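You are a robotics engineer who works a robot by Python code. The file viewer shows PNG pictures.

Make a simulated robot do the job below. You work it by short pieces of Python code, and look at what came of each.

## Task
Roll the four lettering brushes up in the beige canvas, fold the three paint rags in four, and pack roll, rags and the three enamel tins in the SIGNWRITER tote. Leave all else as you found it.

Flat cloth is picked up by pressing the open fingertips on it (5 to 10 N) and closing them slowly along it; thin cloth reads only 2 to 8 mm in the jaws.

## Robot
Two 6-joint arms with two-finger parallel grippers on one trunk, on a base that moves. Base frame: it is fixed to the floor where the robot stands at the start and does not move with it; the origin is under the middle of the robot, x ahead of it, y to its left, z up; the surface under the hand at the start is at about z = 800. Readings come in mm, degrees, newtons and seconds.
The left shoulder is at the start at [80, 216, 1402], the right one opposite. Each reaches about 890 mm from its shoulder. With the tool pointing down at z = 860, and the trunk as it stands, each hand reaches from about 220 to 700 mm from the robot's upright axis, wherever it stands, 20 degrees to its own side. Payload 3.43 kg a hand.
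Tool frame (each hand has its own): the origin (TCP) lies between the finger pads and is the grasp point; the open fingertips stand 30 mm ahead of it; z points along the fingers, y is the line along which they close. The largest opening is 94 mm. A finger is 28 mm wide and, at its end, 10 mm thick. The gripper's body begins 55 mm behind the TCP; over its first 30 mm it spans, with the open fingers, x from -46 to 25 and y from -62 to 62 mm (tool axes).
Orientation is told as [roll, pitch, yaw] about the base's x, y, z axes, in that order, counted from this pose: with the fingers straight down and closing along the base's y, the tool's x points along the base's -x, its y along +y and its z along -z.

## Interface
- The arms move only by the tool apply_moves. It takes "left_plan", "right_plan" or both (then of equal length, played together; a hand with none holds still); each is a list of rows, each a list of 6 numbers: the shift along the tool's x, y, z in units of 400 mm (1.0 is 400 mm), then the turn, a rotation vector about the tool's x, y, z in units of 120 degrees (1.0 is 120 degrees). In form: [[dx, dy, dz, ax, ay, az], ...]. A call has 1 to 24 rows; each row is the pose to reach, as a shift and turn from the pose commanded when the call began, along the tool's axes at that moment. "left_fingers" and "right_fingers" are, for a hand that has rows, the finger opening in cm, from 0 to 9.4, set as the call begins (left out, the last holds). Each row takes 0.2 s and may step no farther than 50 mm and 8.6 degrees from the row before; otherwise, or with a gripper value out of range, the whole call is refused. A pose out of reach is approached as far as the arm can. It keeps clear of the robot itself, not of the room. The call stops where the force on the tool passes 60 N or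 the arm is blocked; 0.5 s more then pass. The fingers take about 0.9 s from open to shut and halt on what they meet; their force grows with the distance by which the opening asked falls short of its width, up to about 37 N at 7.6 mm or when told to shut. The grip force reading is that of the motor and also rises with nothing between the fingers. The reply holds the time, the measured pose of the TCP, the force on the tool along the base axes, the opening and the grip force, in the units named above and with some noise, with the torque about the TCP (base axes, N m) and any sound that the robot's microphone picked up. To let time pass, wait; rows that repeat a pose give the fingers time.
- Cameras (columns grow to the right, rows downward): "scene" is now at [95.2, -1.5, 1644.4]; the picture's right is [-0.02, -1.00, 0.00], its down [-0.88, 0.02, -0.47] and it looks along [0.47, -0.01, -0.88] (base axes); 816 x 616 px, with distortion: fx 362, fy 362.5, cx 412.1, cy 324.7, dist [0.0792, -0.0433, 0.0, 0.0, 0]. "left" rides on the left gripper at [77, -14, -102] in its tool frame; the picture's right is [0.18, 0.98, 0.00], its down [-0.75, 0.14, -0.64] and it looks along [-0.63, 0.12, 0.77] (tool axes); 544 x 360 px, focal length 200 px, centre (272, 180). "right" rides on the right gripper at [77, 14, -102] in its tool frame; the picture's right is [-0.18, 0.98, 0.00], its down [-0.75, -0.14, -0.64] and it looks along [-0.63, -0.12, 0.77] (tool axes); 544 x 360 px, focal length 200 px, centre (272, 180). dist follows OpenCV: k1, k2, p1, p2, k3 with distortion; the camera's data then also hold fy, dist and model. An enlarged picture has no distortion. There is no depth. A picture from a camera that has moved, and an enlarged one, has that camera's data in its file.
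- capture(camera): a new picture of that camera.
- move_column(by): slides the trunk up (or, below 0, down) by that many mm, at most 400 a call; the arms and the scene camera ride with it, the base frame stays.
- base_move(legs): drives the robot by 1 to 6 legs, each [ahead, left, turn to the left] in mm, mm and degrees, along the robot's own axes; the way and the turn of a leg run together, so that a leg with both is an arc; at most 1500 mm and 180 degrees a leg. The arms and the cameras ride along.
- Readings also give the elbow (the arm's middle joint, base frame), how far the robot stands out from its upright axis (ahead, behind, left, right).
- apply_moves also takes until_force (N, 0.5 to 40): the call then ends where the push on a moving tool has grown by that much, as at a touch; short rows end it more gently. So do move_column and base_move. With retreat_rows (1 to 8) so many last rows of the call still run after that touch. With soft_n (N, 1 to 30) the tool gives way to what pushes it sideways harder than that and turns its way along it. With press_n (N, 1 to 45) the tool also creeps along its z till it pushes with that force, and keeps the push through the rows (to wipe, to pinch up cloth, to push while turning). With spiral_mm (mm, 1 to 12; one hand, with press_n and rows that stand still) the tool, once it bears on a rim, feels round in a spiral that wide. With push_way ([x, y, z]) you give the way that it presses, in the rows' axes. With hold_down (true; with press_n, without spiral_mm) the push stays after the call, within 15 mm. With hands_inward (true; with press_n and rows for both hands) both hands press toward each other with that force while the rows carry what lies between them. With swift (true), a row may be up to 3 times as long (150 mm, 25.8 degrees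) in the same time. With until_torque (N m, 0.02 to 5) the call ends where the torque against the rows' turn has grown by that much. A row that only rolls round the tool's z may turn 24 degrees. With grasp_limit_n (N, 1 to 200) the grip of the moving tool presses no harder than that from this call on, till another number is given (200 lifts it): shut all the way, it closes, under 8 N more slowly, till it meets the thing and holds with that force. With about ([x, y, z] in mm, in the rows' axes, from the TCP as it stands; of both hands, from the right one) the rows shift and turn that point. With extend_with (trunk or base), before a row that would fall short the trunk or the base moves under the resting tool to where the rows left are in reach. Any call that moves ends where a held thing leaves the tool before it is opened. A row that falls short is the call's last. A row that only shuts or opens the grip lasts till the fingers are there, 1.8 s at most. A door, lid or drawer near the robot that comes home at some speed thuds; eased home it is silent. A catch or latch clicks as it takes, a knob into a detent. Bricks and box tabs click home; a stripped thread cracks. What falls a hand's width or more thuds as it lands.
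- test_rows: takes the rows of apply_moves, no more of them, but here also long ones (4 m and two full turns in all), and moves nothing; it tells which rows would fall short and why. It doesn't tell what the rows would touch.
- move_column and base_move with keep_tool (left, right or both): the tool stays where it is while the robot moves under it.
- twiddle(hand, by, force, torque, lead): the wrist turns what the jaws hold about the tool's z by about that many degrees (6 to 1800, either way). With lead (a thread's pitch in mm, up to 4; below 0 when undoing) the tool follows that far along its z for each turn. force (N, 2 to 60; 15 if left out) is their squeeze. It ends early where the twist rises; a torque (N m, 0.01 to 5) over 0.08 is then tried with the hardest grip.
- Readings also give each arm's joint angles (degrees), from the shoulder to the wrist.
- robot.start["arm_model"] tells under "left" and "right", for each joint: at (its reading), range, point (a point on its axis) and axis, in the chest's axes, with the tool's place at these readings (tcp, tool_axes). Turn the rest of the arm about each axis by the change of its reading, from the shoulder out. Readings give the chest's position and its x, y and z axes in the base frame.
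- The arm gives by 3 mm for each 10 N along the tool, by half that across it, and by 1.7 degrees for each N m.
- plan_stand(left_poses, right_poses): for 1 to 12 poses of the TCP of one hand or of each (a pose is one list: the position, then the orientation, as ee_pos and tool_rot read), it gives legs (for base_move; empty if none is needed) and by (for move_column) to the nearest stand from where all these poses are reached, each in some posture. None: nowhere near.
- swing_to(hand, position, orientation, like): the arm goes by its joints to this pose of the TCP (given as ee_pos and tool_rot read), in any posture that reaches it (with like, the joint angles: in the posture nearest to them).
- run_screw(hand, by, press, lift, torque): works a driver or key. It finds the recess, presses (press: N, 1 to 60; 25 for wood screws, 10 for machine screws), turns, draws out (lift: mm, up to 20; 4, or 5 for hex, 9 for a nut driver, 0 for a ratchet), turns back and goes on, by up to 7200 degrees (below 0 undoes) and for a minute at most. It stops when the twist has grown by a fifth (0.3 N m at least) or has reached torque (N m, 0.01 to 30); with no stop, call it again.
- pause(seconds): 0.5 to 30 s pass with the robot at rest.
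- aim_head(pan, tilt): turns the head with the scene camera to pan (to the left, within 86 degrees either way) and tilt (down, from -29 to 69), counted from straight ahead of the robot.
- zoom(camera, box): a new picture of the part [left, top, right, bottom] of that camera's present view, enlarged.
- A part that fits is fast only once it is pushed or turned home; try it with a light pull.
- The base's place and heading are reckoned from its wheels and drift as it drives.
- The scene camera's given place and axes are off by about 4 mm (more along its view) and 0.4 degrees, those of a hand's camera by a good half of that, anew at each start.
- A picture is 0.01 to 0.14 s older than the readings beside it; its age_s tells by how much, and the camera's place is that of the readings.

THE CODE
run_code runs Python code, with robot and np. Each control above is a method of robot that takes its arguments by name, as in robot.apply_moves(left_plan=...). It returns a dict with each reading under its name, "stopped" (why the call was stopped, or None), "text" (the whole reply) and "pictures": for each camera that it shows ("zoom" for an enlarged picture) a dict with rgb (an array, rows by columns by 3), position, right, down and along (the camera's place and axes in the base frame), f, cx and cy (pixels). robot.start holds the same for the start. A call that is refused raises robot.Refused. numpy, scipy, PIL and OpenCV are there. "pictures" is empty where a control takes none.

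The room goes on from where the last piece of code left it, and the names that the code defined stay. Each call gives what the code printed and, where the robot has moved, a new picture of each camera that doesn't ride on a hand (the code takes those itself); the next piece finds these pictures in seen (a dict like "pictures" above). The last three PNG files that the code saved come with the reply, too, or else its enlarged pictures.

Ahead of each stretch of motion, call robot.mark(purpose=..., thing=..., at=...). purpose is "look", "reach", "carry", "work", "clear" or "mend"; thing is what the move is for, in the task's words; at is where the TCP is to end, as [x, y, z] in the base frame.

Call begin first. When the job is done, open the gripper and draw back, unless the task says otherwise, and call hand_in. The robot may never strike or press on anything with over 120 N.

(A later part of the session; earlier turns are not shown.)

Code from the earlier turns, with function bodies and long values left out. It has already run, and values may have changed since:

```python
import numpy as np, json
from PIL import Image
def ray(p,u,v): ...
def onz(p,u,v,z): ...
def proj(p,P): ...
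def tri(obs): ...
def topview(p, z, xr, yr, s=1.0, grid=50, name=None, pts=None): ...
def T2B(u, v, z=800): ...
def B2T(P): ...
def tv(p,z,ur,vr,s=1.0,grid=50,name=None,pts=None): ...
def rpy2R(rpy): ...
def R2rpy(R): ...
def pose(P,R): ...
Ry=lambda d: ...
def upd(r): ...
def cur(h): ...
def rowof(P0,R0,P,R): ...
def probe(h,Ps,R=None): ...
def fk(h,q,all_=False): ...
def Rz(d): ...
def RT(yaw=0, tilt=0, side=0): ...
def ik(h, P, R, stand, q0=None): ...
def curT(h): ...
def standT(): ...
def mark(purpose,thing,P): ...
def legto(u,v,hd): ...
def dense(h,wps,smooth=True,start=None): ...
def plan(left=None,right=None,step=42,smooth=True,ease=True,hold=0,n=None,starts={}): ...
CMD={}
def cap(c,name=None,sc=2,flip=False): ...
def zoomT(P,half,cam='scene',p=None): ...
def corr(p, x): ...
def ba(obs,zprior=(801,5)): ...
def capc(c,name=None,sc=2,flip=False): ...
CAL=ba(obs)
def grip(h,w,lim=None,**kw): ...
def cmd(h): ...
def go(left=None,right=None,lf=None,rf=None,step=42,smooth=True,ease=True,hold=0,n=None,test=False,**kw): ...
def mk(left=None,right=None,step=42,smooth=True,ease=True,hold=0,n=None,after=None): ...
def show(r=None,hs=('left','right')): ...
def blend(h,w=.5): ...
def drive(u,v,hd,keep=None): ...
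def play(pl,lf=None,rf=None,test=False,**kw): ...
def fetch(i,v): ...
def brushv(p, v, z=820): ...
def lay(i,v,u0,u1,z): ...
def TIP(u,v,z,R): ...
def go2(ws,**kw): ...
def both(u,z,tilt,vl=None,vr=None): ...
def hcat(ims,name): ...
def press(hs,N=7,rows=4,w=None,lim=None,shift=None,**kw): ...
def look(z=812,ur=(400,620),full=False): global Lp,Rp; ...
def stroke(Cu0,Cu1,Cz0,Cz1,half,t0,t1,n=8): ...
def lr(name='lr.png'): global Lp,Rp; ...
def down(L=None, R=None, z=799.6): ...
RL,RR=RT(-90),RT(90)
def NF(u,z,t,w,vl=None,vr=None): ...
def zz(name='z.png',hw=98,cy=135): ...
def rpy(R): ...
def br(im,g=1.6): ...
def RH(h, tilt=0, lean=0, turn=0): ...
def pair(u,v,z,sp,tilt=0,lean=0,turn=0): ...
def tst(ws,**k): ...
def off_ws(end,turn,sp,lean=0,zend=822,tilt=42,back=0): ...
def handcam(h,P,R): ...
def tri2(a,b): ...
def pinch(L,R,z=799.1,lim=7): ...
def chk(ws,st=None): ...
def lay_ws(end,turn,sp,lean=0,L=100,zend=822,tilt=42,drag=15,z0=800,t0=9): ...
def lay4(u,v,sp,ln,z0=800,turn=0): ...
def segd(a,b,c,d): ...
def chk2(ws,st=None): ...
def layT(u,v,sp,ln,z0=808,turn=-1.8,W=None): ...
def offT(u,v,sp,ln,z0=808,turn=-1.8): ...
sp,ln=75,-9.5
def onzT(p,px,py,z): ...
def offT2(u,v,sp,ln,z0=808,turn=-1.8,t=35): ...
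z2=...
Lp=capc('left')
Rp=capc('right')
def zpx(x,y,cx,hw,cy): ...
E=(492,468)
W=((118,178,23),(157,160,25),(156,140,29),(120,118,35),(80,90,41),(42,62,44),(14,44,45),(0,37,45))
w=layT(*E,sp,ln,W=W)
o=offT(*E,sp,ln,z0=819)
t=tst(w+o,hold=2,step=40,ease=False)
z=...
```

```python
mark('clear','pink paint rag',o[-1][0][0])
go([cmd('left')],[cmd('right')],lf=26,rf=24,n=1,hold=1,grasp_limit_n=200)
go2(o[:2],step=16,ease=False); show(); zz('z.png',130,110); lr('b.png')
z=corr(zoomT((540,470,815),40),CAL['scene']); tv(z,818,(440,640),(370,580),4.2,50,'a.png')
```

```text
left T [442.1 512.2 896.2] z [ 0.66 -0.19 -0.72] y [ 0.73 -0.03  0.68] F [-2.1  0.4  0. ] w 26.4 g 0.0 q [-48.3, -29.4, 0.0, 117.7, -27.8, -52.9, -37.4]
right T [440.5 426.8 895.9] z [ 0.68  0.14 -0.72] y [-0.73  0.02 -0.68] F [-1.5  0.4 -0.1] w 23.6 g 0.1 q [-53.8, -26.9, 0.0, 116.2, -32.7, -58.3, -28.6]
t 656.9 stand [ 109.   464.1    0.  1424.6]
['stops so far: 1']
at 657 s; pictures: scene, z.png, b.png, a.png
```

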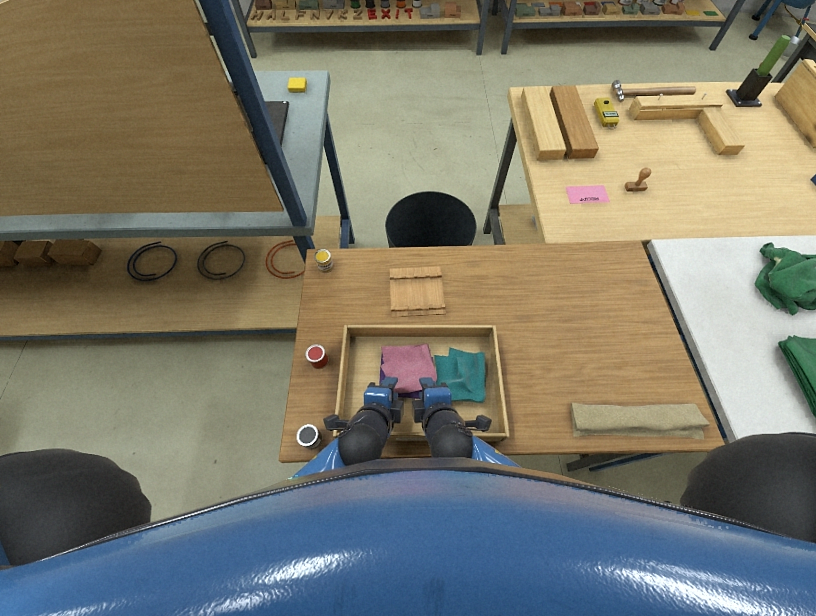

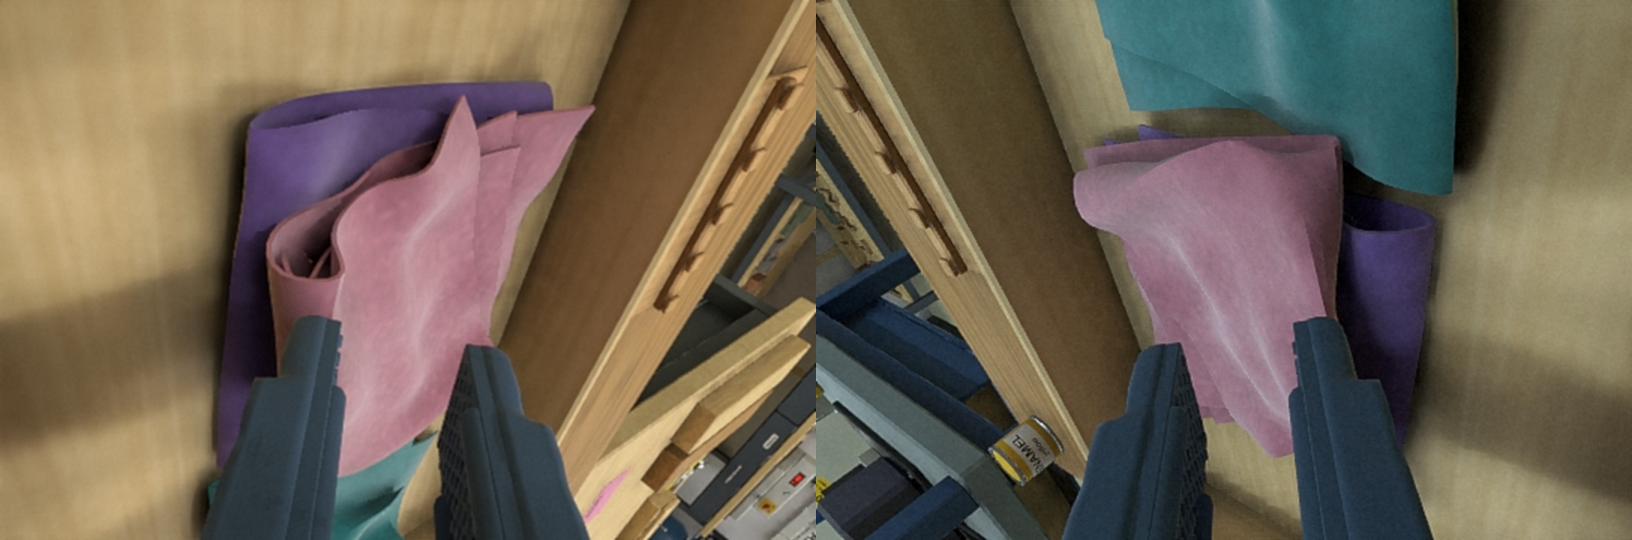

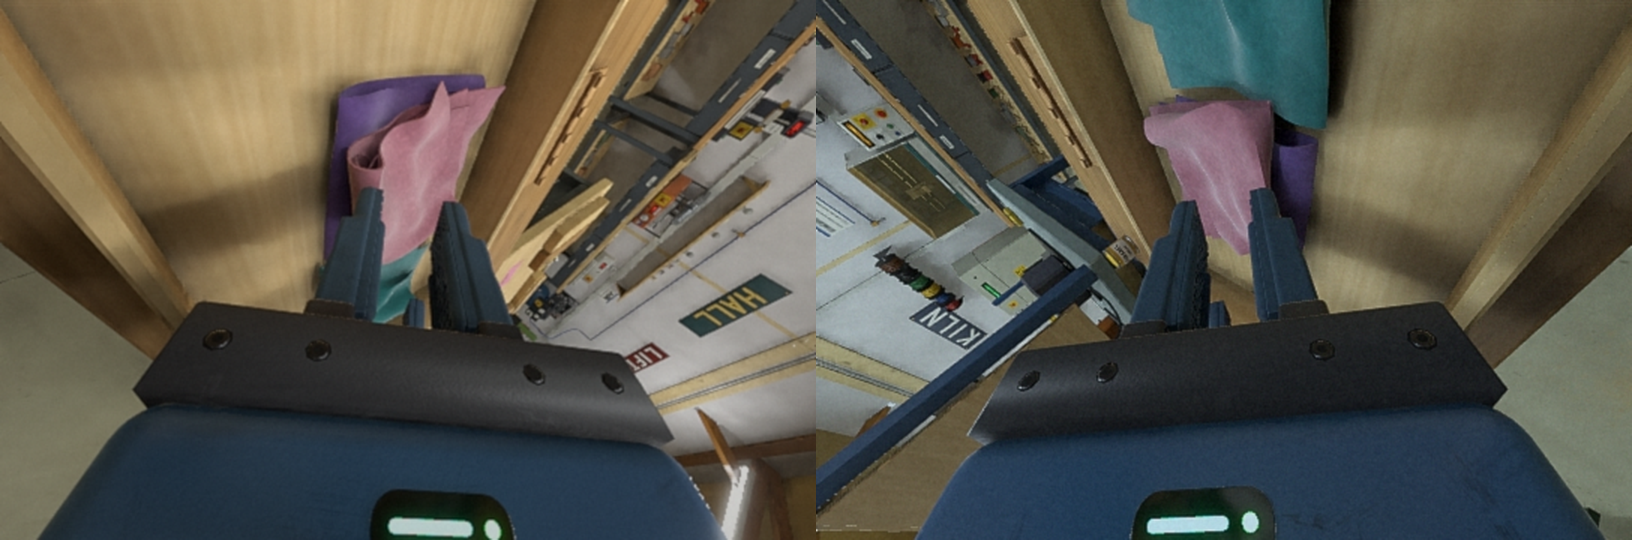

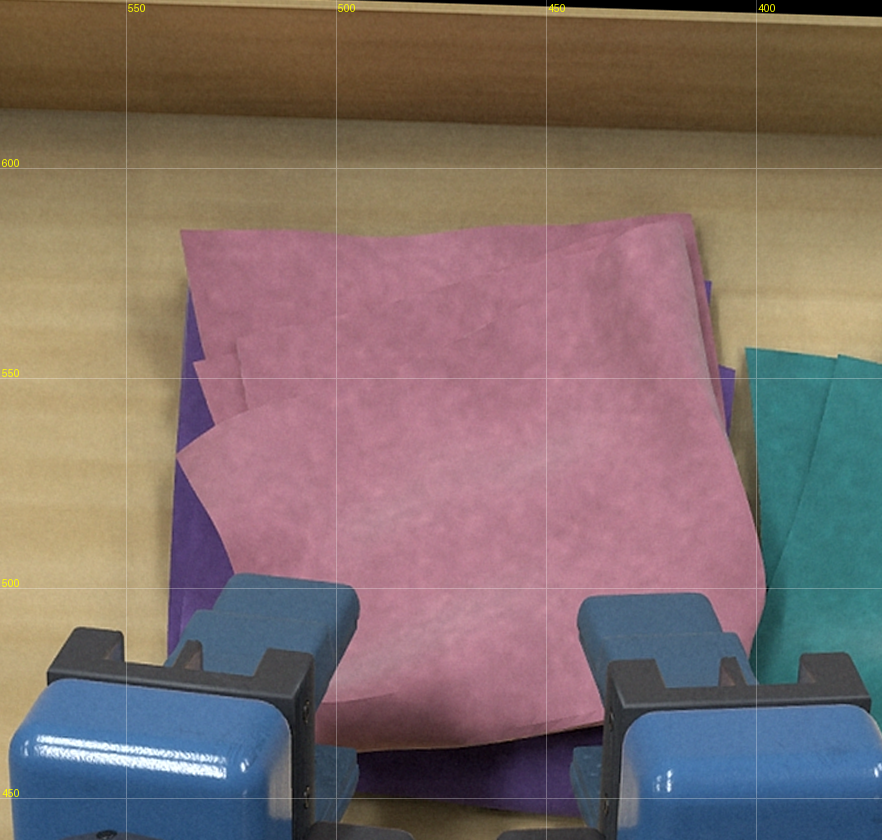

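```python
zl=corr(robot.zoom(camera='left',box=[212,40,347,130])['pictures']['zoom'],CAL['left'])
zr=corr(robot.zoom(camera='right',box=[200,95,320,175])['pictures']['zoom'],CAL['right'])
zs=corr(zoomT((530,490,825),26),CAL['scene'])
def up(p,s,name):
    I=Image.fromarray(p['rgb']); I=I.resize((int(I.width*s),int(I.height*s)),Image.LANCZOS); I.save(name); print(p['rgb'].shape)
up(zl,2,'a.png'); up(zr,2,'b.png'); up(zs,1.4,'c.png')
```

```text
(360, 544, 3)
(360, 544, 3)
(612, 816, 3)
at 657 s; pictures: a.png, b.png, c.png
```

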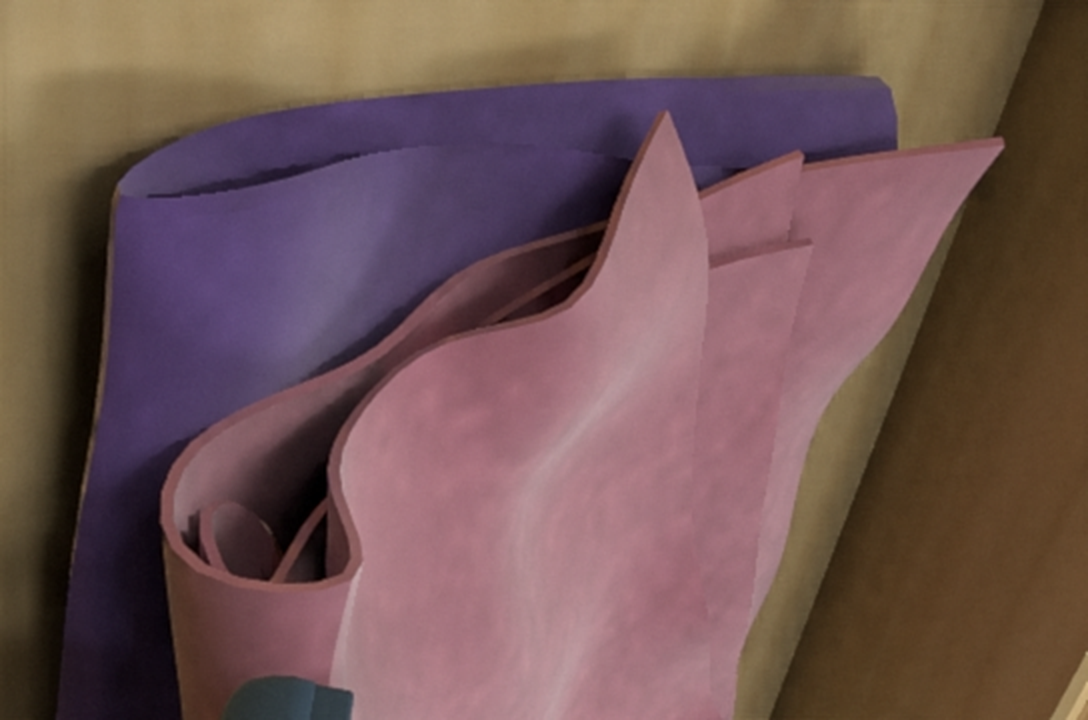

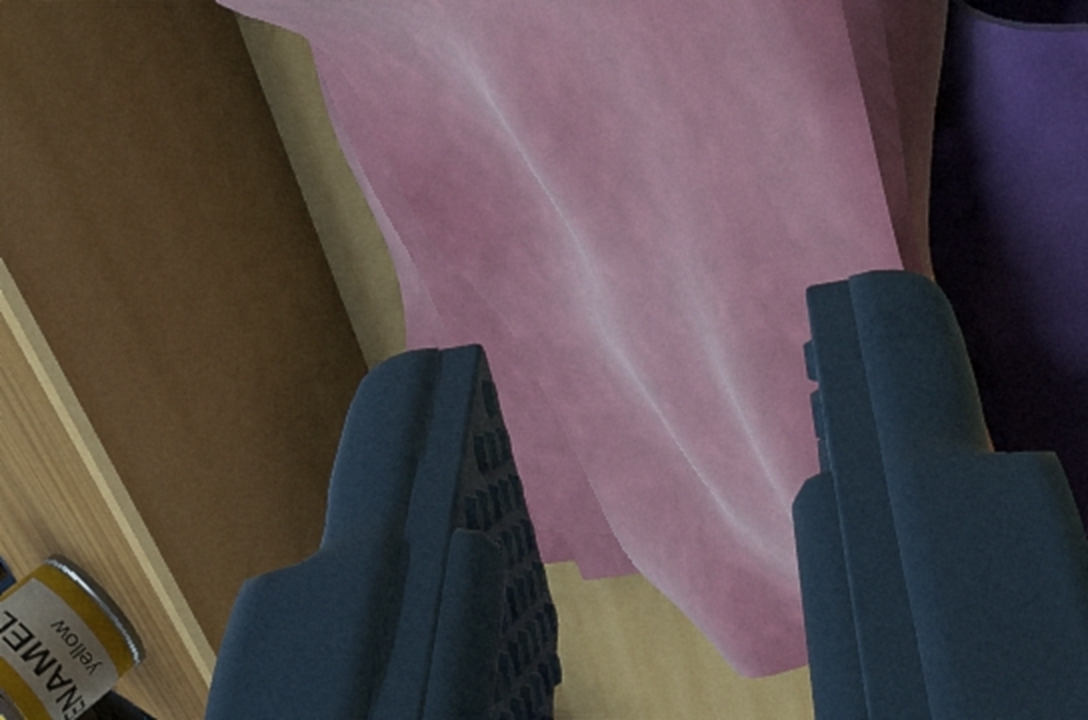

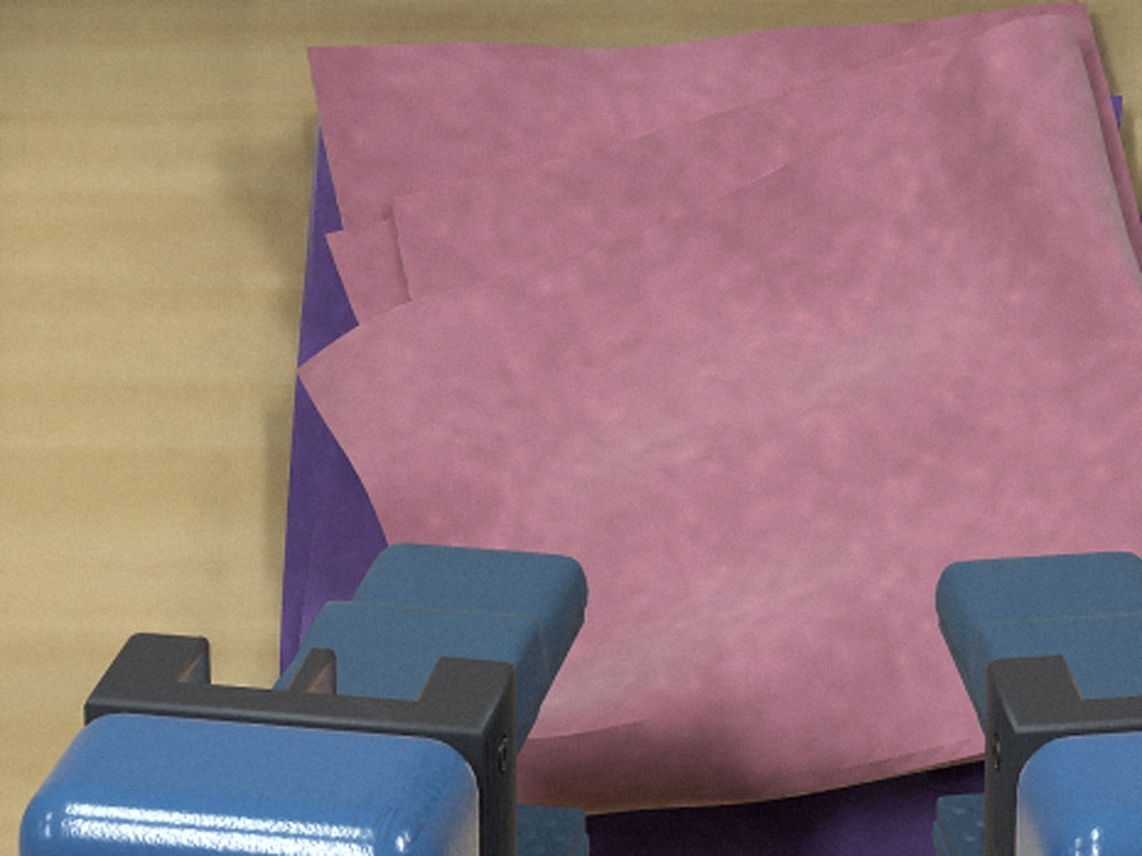

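```python
def rl(x,y): return ray(zl,x/2,y/2)
def rr_(x,y): return ray(zr,x/2,y/2)
def rs(x,y): return ray(zs,x/1.4,y/1.4)
print('top',tri2(rl(667,112),rs(298,372)))
print('in-top',tri2(rl(810,243),rs(392,205)), tri2(rl(810,243),rr_(545,561)))
print('in-bot',tri2(rl(802,153),rs(326,234)), tri2(rl(802,153),rr_(581,580)))
print('bottom',tri2(rl(1003,140),rs(307,47)))
# edge of top layer: intersect left-camera rays with the scene curve
import itertools
left_edge=[(298,372),(330,428),(362,485),(388,545)]
far_edge=[(298,372),(358,325),(412,301),(520,270),(650,225),(780,168)]
def best(pl,curve):
    out=[]
    for a,b in zip(curve,curve[1:]):
        for t in np.linspace(0,1,21):
            q=np.array(a)*(1-t)+np.array(b)*t; P,e=tri2(rl(*pl),rs(*q)); out.append((e,P))
    out.sort(key=lambda x:x[0]); return out[0]
for pl in [(632,170),(600,255),(570,303),(500,325)]: print('L',pl,best(pl,left_edge))
for pl in [(690,170),(706,240),(708,330)]: print('F',pl,best(pl,far_edge))
for pl in [(445,345),(345,440),(358,565),(260,588),(165,510),(250,410)]:
    print(pl,[B2T(onz(zl,pl[0]/2,pl[1]/2,zc)).round().tolist() for zc in (825,835,845,855)])
```

```text
top (array([532.3, 539.2, 818.6]), 3.2)
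in-top (array([556. , 524.6, 826.5]), 3.3) (array([559.2, 524.8, 824.9]), 0.8)
in-bot (array([552.3, 534.7, 824.1]), 3.0) (array([559. , 533.5, 819.6]), 1.2)
bottom (array([578.8, 537.1, 834.5]), 2.9)
L (632, 170) (0.1, array([527. , 536. , 821.2]))
L (600, 255) (0.1, array([516.7, 531.2, 828.2]))
L (570, 303) (0.1, array([510.3, 528.2, 830.9]))
L (500, 325) (0.0, array([504.2, 525.2, 826.9]))
F (690, 170) (1.6, array([528.3, 537.8, 827.8]))
F (706, 240) (0.0, array([529.8, 532.4, 831.8]))
F (708, 330) (0.0, array([538.4, 519.2, 828.9]))
(445, 345) [[498.0, 523.0, 825.0], [489.0, 530.0, 835.0], [479.0, 536.0, 845.0], [469.0, 543.0, 855.0]]
(345, 440) [[485.0, 515.0, 825.0], [477.0, 522.0, 835.0], [468.0, 529.0, 845.0], [460.0, 537.0, 855.0]]
(358, 565) [[489.0, 499.0, 825.0], [480.0, 507.0, 835.0], [471.0, 515.0, 845.0], [463.0, 524.0, 855.0]]
(260, 588) [[475.0, 500.0, 825.0], [467.0, 508.0, 835.0], [459.0, 517.0, 845.0], [452.0, 525.0, 855.0]]
(165, 510) [[462.0, 513.0, 825.0], [455.0, 520.0, 835.0], [449.0, 528.0, 845.0], [442.0, 535.0, 855.0]]
(250, 410) [[472.0, 521.0, 825.0], [465.0, 528.0, 835.0], [457.0, 535.0, 845.0], [450.0, 541.0, 855.0]]
at 657 s; pictures: none, as the robot has not moved
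```

```python
z4=corr(zoomT((400,-50,810),62),CAL['scene'])
tv(z4,815,(320,480),(-230,130),4,25,'a.png')
tz=[corr(zoomT(P,18),CAL['scene']) for P in ((857,708,825),(565,700,825),(365,700,825))]
hcat([Image.fromarray(t['rgb']).resize((544,408),Image.LANCZOS) for t in tz],'b.png')
Rv=RH('right',0,0,-1.8)
for P in [(398,-48,801),(398,-48,890),(398,200,890),(398,420,890),(398,420,810)]:
    print(P,ik('right',*TIP(*P,Rv),standT()))
for P in [(518,513,816),(565,700,810),(365,700,810),(365,700,880),(400,590,880),(570,590,880)]:
    print(P,ik('left',*TIP(*P,RL),standT()))
```

```text
(398, -48, 801) (array([  55.,    1.,    0.,   91.,   -0.,  -92., -143.]), 0.0)
(398, -48, 890) (array([  55.,    2.,    0.,  106.,   -0., -108., -143.]), 0.0)
(398, 200, 890) (array([  13.,  -22.,    0.,  128.,   -0., -106., -101.]), 0.0)
(398, 420, 890) (array([ -39.,  -13.,    0.,  120.,    0., -108.,  -49.]), 0.0)
(398, 420, 810) (array([-39., -13.,   0., 107.,   0., -93., -49.]), 0.0)
(518, 513, 816) (array([-27.,   2.,   0.,  92.,   0., -94., -63.]), 0.0)
(565, 700, 810) (array([  3.,   3.,   0.,  90.,   0., -93., -93.]), 0.0)
(365, 700, 810) (array([  7., -28.,   0., 117.,   0., -89., -97.]), 0.0)
(365, 700, 880) (array([   7.,  -29.,    0.,  130.,    0., -101.,  -97.]), 0.0)
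(400, 590, 880) (array([ -23.,  -20.,    0.,  124.,    0., -105.,  -67.]), 0.0)
(570, 590, 880) (array([ -13.,    6.,    0.,   99.,    0., -105.,  -77.]), 0.0)
at 657 s; pictures: a.png, b.png
```

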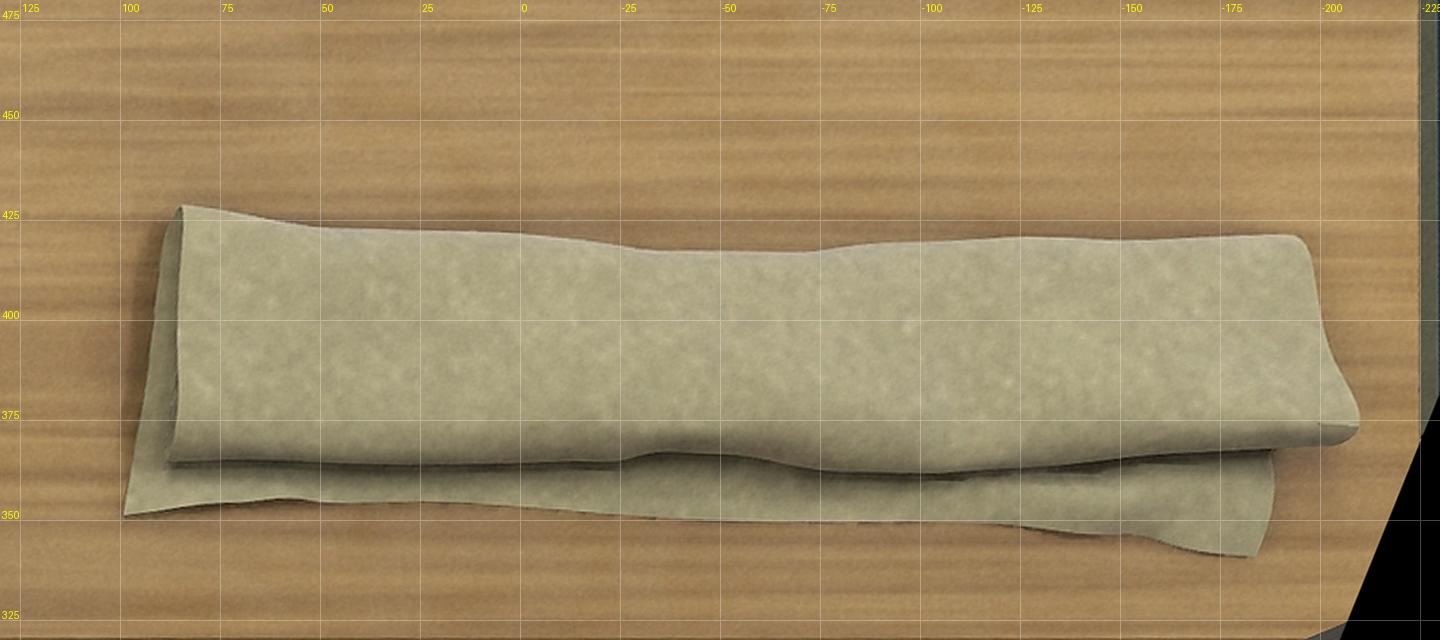

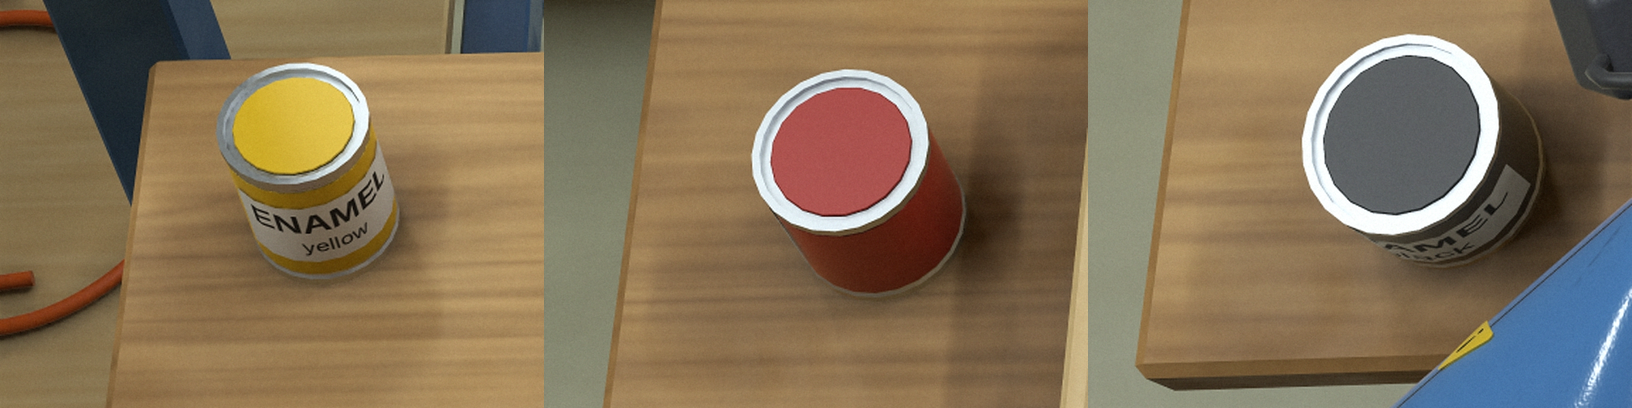

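```python
Rv=RH('right',0,0,0); Rl=RH('left',0,0,0)
L=[TIP(462,508,900,RH('left',35,-8,-1)),TIP(488,516,898,RH('left',18,-4,0)),TIP(512,516,872,RH('left',4,0,0)),TIP(517,514,842,Rl)]
R=[TIP(456,400,912,RH('right',35,-8,-1)),TIP(440,220,915,RH('right',18,-4,0)),TIP(405,20,895,RH('right',4,0,0)),TIP(396,-50,858,Rv)]
ws=list(zip(L,R)); chk2(ws)
t=tst(ws,hold=2); print(t)
if t.startswith('every'):
    mark('mend','pink paint rag',(517,514,846))
    go2(ws,lf=0,rf=72); show(); lr('b.png'); zz('z.png',120,125)
```

```text
-44 el 124 w  -67 r  -47 e   0 |  -42 el 128 w  -68 r  -47 e   0 |  foreL-handR 171 foreR-handL 175 fore-fore 176
 -33 el 120 w  -90 r  -59 e   0 |   14 el 133 w  -90 r -104 e   0 |  foreL-handR 329 foreR-handL 331 fore-fore 331
 -28 el 106 w -101 r  -62 e   0 |   49 el 116 w -106 r -138 e   0 |  foreL-handR 510 foreR-handL 409 fore-fore 379
 -27 el  97 w  -99 r  -63 e   0 |   55 el 101 w -102 r -145 e   0 |  foreL-handR 573 foreR-handL 427 fore-fore 405
right hand would fall short: row 7, 8, 9, 10, 11, 12, 13, 14, 15 (row 7: the arm would meet the robot's body; short by 20.0 mm and 1.0 degrees; another posture of the arm reaches the last pose; with extend_with the robot looks for
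at 657 s; pictures: scene
```

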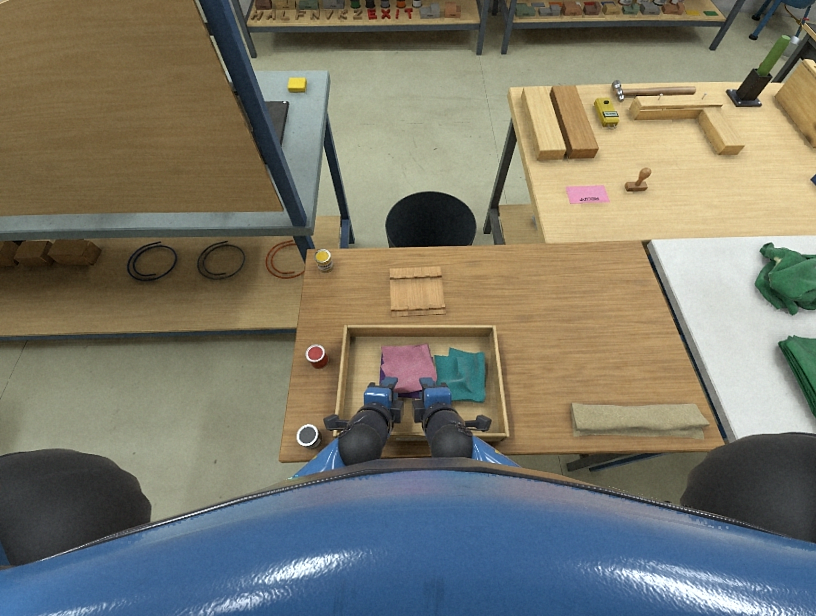

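```python
R=[TIP(472,400,905,RH('right',33,-8,-1)),TIP(515,220,905,RH('right',12,-4,0)),TIP(445,20,890,RH('right',2,0,0)),TIP(396,-50,858,Rv)]
ws=list(zip(L,R)); chk2(ws)
t=tst(ws,hold=2); print(t)
if t.startswith('every'):
    mark('mend','pink paint rag',(517,514,846))
    go2(ws,lf=0,rf=72); show(); lr('b.png'); zz('z.png',120,125)
```

```text
-44 el 124 w  -67 r  -47 e   0 |  -38 el 125 w  -69 r  -52 e   0 |  foreL-handR 173 foreR-handL 172 fore-fore 175
 -33 el 120 w  -90 r  -59 e   0 |    9 el 120 w  -98 r  -98 e   0 |  foreL-handR 332 foreR-handL 316 fore-fore 317
 -28 el 106 w -101 r  -62 e   0 |   43 el 110 w -107 r -132 e   0 |  foreL-handR 502 foreR-handL 407 fore-fore 388
 -27 el  97 w  -99 r  -63 e   0 |   55 el 101 w -102 r -145 e   0 |  foreL-handR 573 foreR-handL 427 fore-fore 405
every row is in reach
left T [517.1 514.1 871.9] z [ 0.  0. -1.] y [ 1. -0.  0.] F [-1.6  0.5  1. ] w 0.0 g 26.4 q [-26.8, 1.2, 0.0, 98.0, -0.1, -99.2, -63.1]
right T [395.2 -49.7 888.6] z [ 0.01 -0.   -1.  ] y [-1.   -0.   -0.01] F [-0.1 -0.9 -0.7] w 71.7 g 0.1 q [55.4, 0.7, 0.0, 101.5, 0.2, -101.9, -145.8]
t 660.3 stand [ 109.   464.1    0.  1424.6]
['stops so far: 1']
at 660 s; pictures: scene, b.png, z.png
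```

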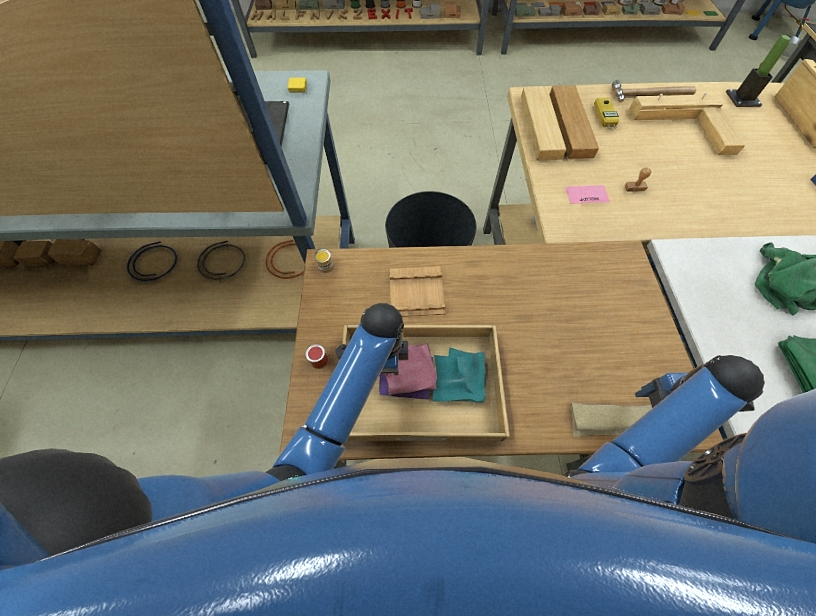

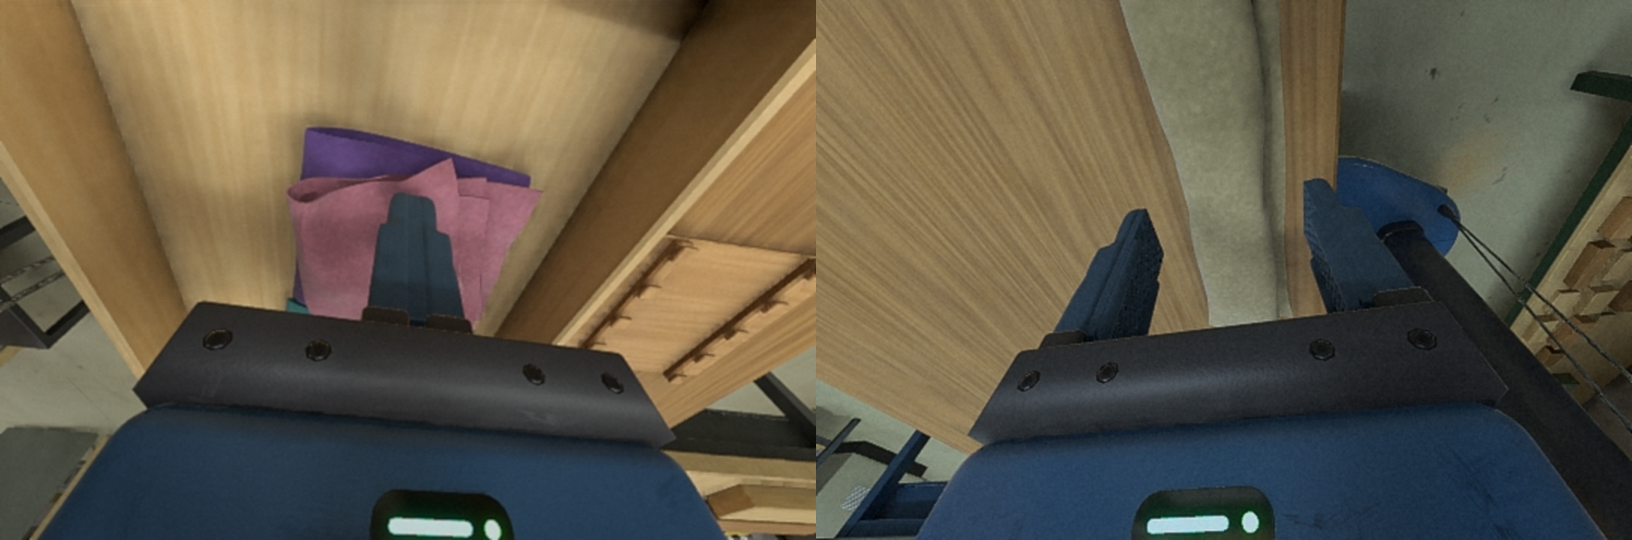

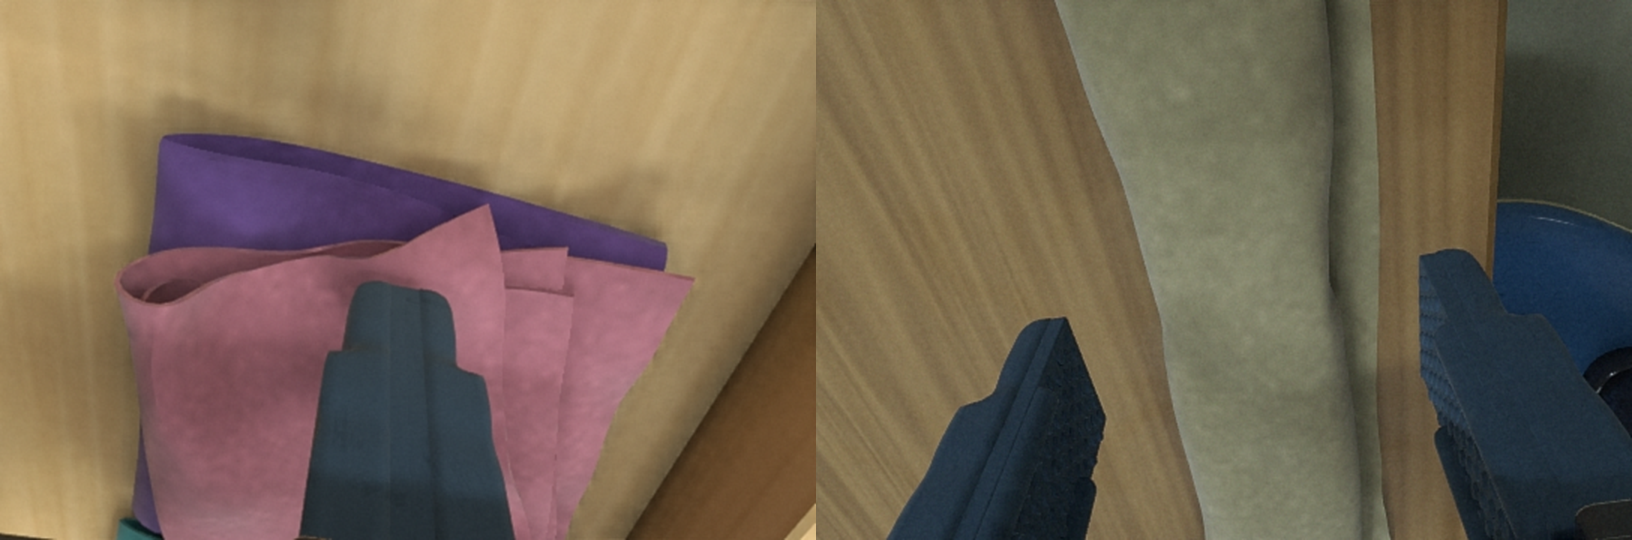

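```python
def lview(name):
    p=corr(robot.zoom(camera='left',box=[177,60,387,200])['pictures']['zoom'],CAL['left']); return tv(p,818,(430,620),(470,570),4.2,10,name)
i0=lview(None)
go([TIP(517,514,826,Rl),TIP(517,514,819,Rl)],None,step=8,ease=False,smooth=False,until_force=5); show(hs=('left',))
i1=lview(None)
P,_=curT('left'); zt=P[2]-30; CMD.clear()
go([TIP(527,514,zt,Rl)],None,step=5,ease=False,smooth=False); show(hs=('left',))
i2=lview(None)
hcat([i0,i1,i2],'a.png'); zz('z.png',120,125)
```

```text
left T [517.2 513.7 848.8] z [ 0.  0. -1.] y [ 1. -0.  0.] F [-0.3  1.1  2.8] w 0.0 g 26.4 q [-26.8, 1.2, 0.0, 93.8, -0.1, -95.1, -63.0]
t 661.5 stand [ 109.   464.1    0.  1424.6]
['stops so far: 1']
left T [527.3 513.9 848.5] z [-0.   -0.01 -1.  ] y [ 1. -0. -0.] F [-0.9  1.4  2.2] w 0.0 g 25.6 q [-25.8, 2.4, 0.0, 92.4, 0.3, -94.6, -64.0]
t 662.3 stand [ 109.   464.1    0.  1424.6]
['stops so far: 1']
at 662 s; pictures: scene, a.png, z.png
```

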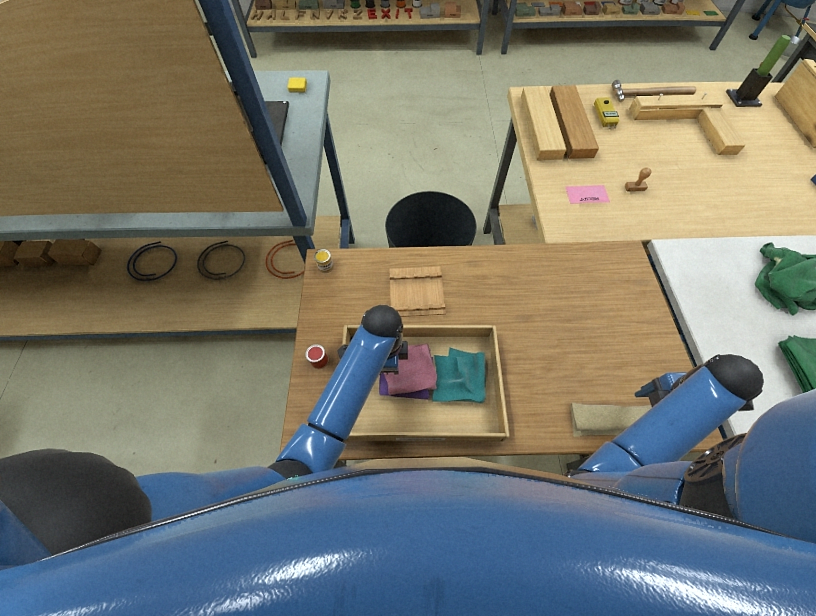

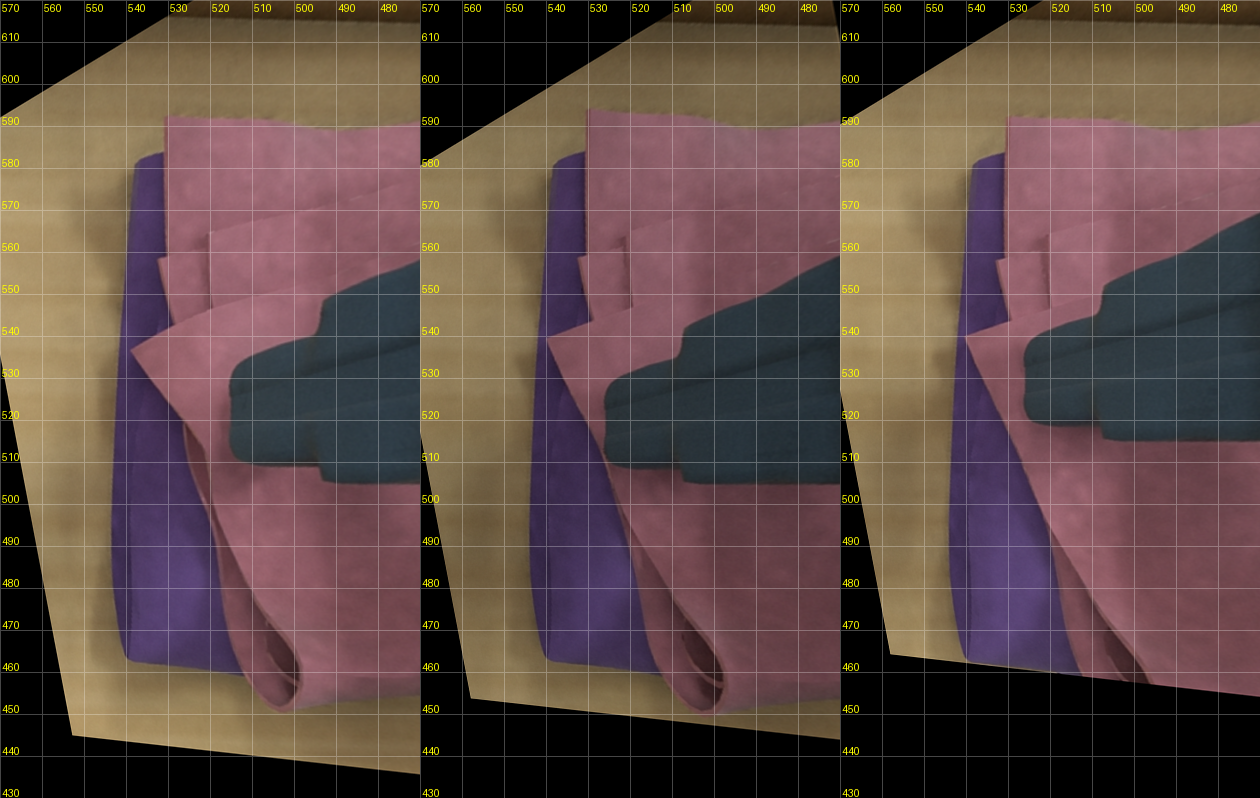

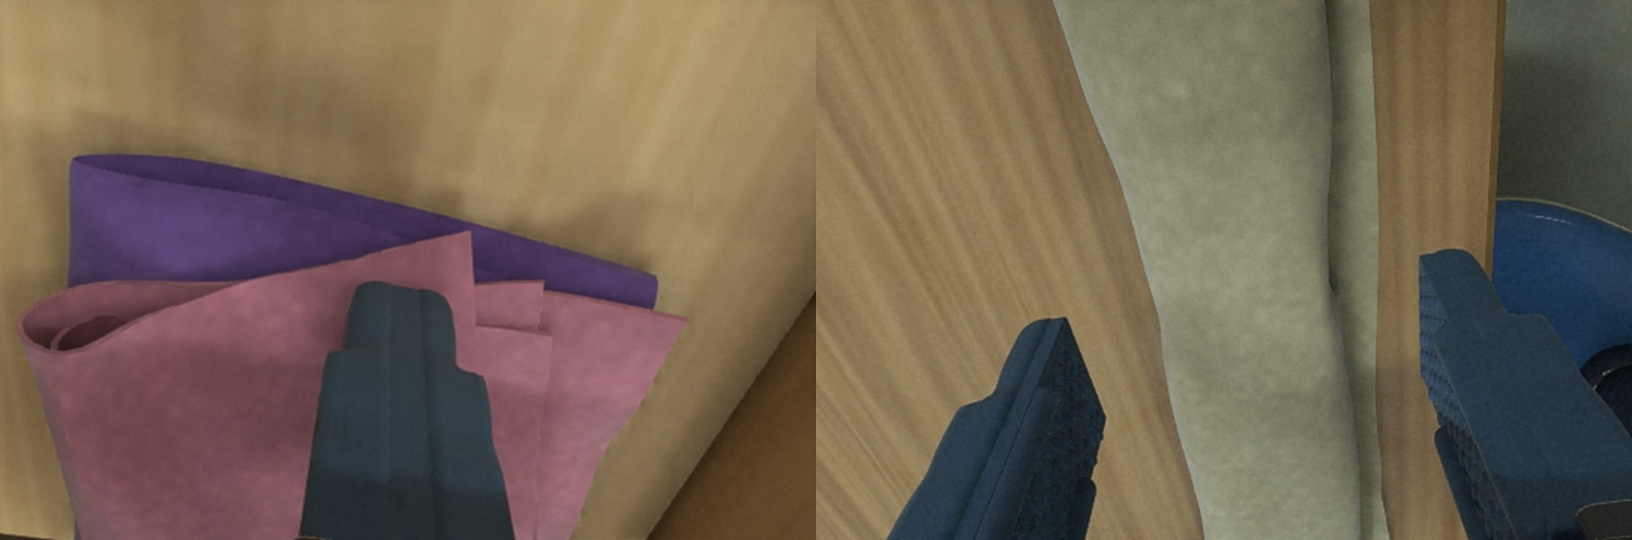

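```python
go([TIP(526,513,815.3,Rl)],None,step=2,ease=False,smooth=False,until_force=5); show(hs=('left',))
i1=lview(None)
P,_=curT('left'); zt=P[2]-30; CMD.clear()
go([TIP(534,513,zt,Rl)],None,step=4,ease=False,smooth=False); show(hs=('left',))
i2=lview(None)
hcat([i1,i2],'a.png'); zz('z.png',120,125)
```

```text
left T [526.  512.9 846.1] z [ 0.  0. -1.] y [1.   0.01 0.  ] F [0.3 1.3 2.5] w 0.0 g 26.0 q [-26.2, 2.4, 0.0, 91.9, 0.0, -94.3, -63.3]
t 663.2 stand [ 109.   464.1    0.  1424.6]
['stops so far: 1']
left T [533.5 513.1 845.7] z [ 0.  0. -1.] y [ 1. -0.  0.] F [0.1 0.7 2.6] w 0.0 g 26.3 q [-25.7, 3.5, 0.0, 90.5, 0.0, -94.1, -64.3]
t 664.1 stand [ 109.   464.1    0.  1424.6]
['stops so far: 1']
at 664 s; pictures: scene, a.png, z.png
```

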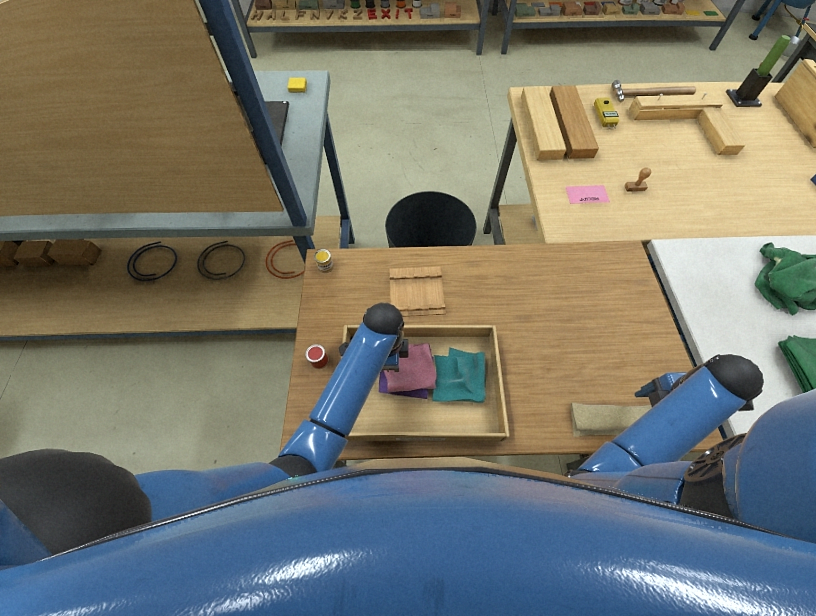

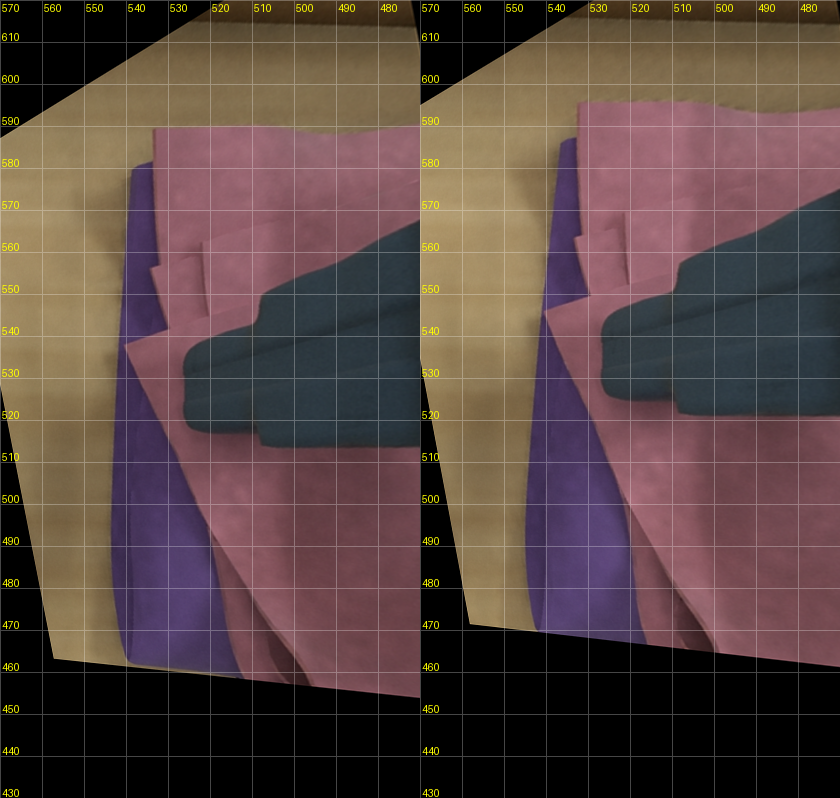

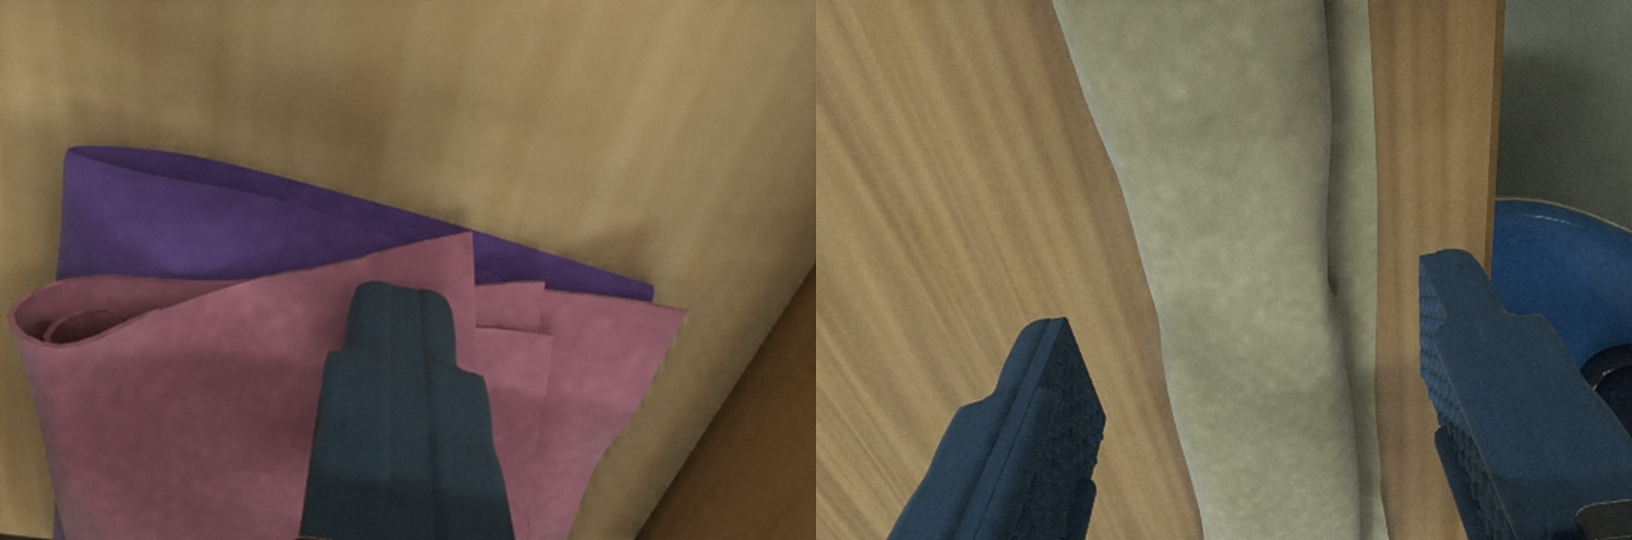

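```python
def Rt(t): return RH('left',t,0,0)
go([TIP(535,513,828,Rl),TIP(552,512,838,Rt(-3)),TIP(561,511,832,Rt(-4.3))],None,lf=43,step=7,ease=False); 
go([TIP(561,511,820,Rt(-4.3)),TIP(561,511,813.2,Rt(-4.3))],None,step=5,ease=False,smooth=False,until_force=5); show(hs=('left',))
def lview(name=None):
    p=corr(robot.zoom(camera='left',box=[137,40,407,220])['pictures']['zoom'],CAL['left']); return tv(p,815,(440,620),(470,570),4.5,10,name)
lview('a.png'); zz('z.png',120,125)
```

```text
left T [563.1 511.  843.5] z [-0.07 -0.   -1.  ] y [ 1.   -0.   -0.07] F [-0.4  1.8  3. ] w 43.4 g 0.2 q [-23.3, 10.4, 0.0, 81.5, 1.7, -95.7, -66.4]
t 667.1 stand [ 109.   464.1    0.  1424.6]
['stops so far: 1']
at 667 s; pictures: scene, a.png, z.png
```

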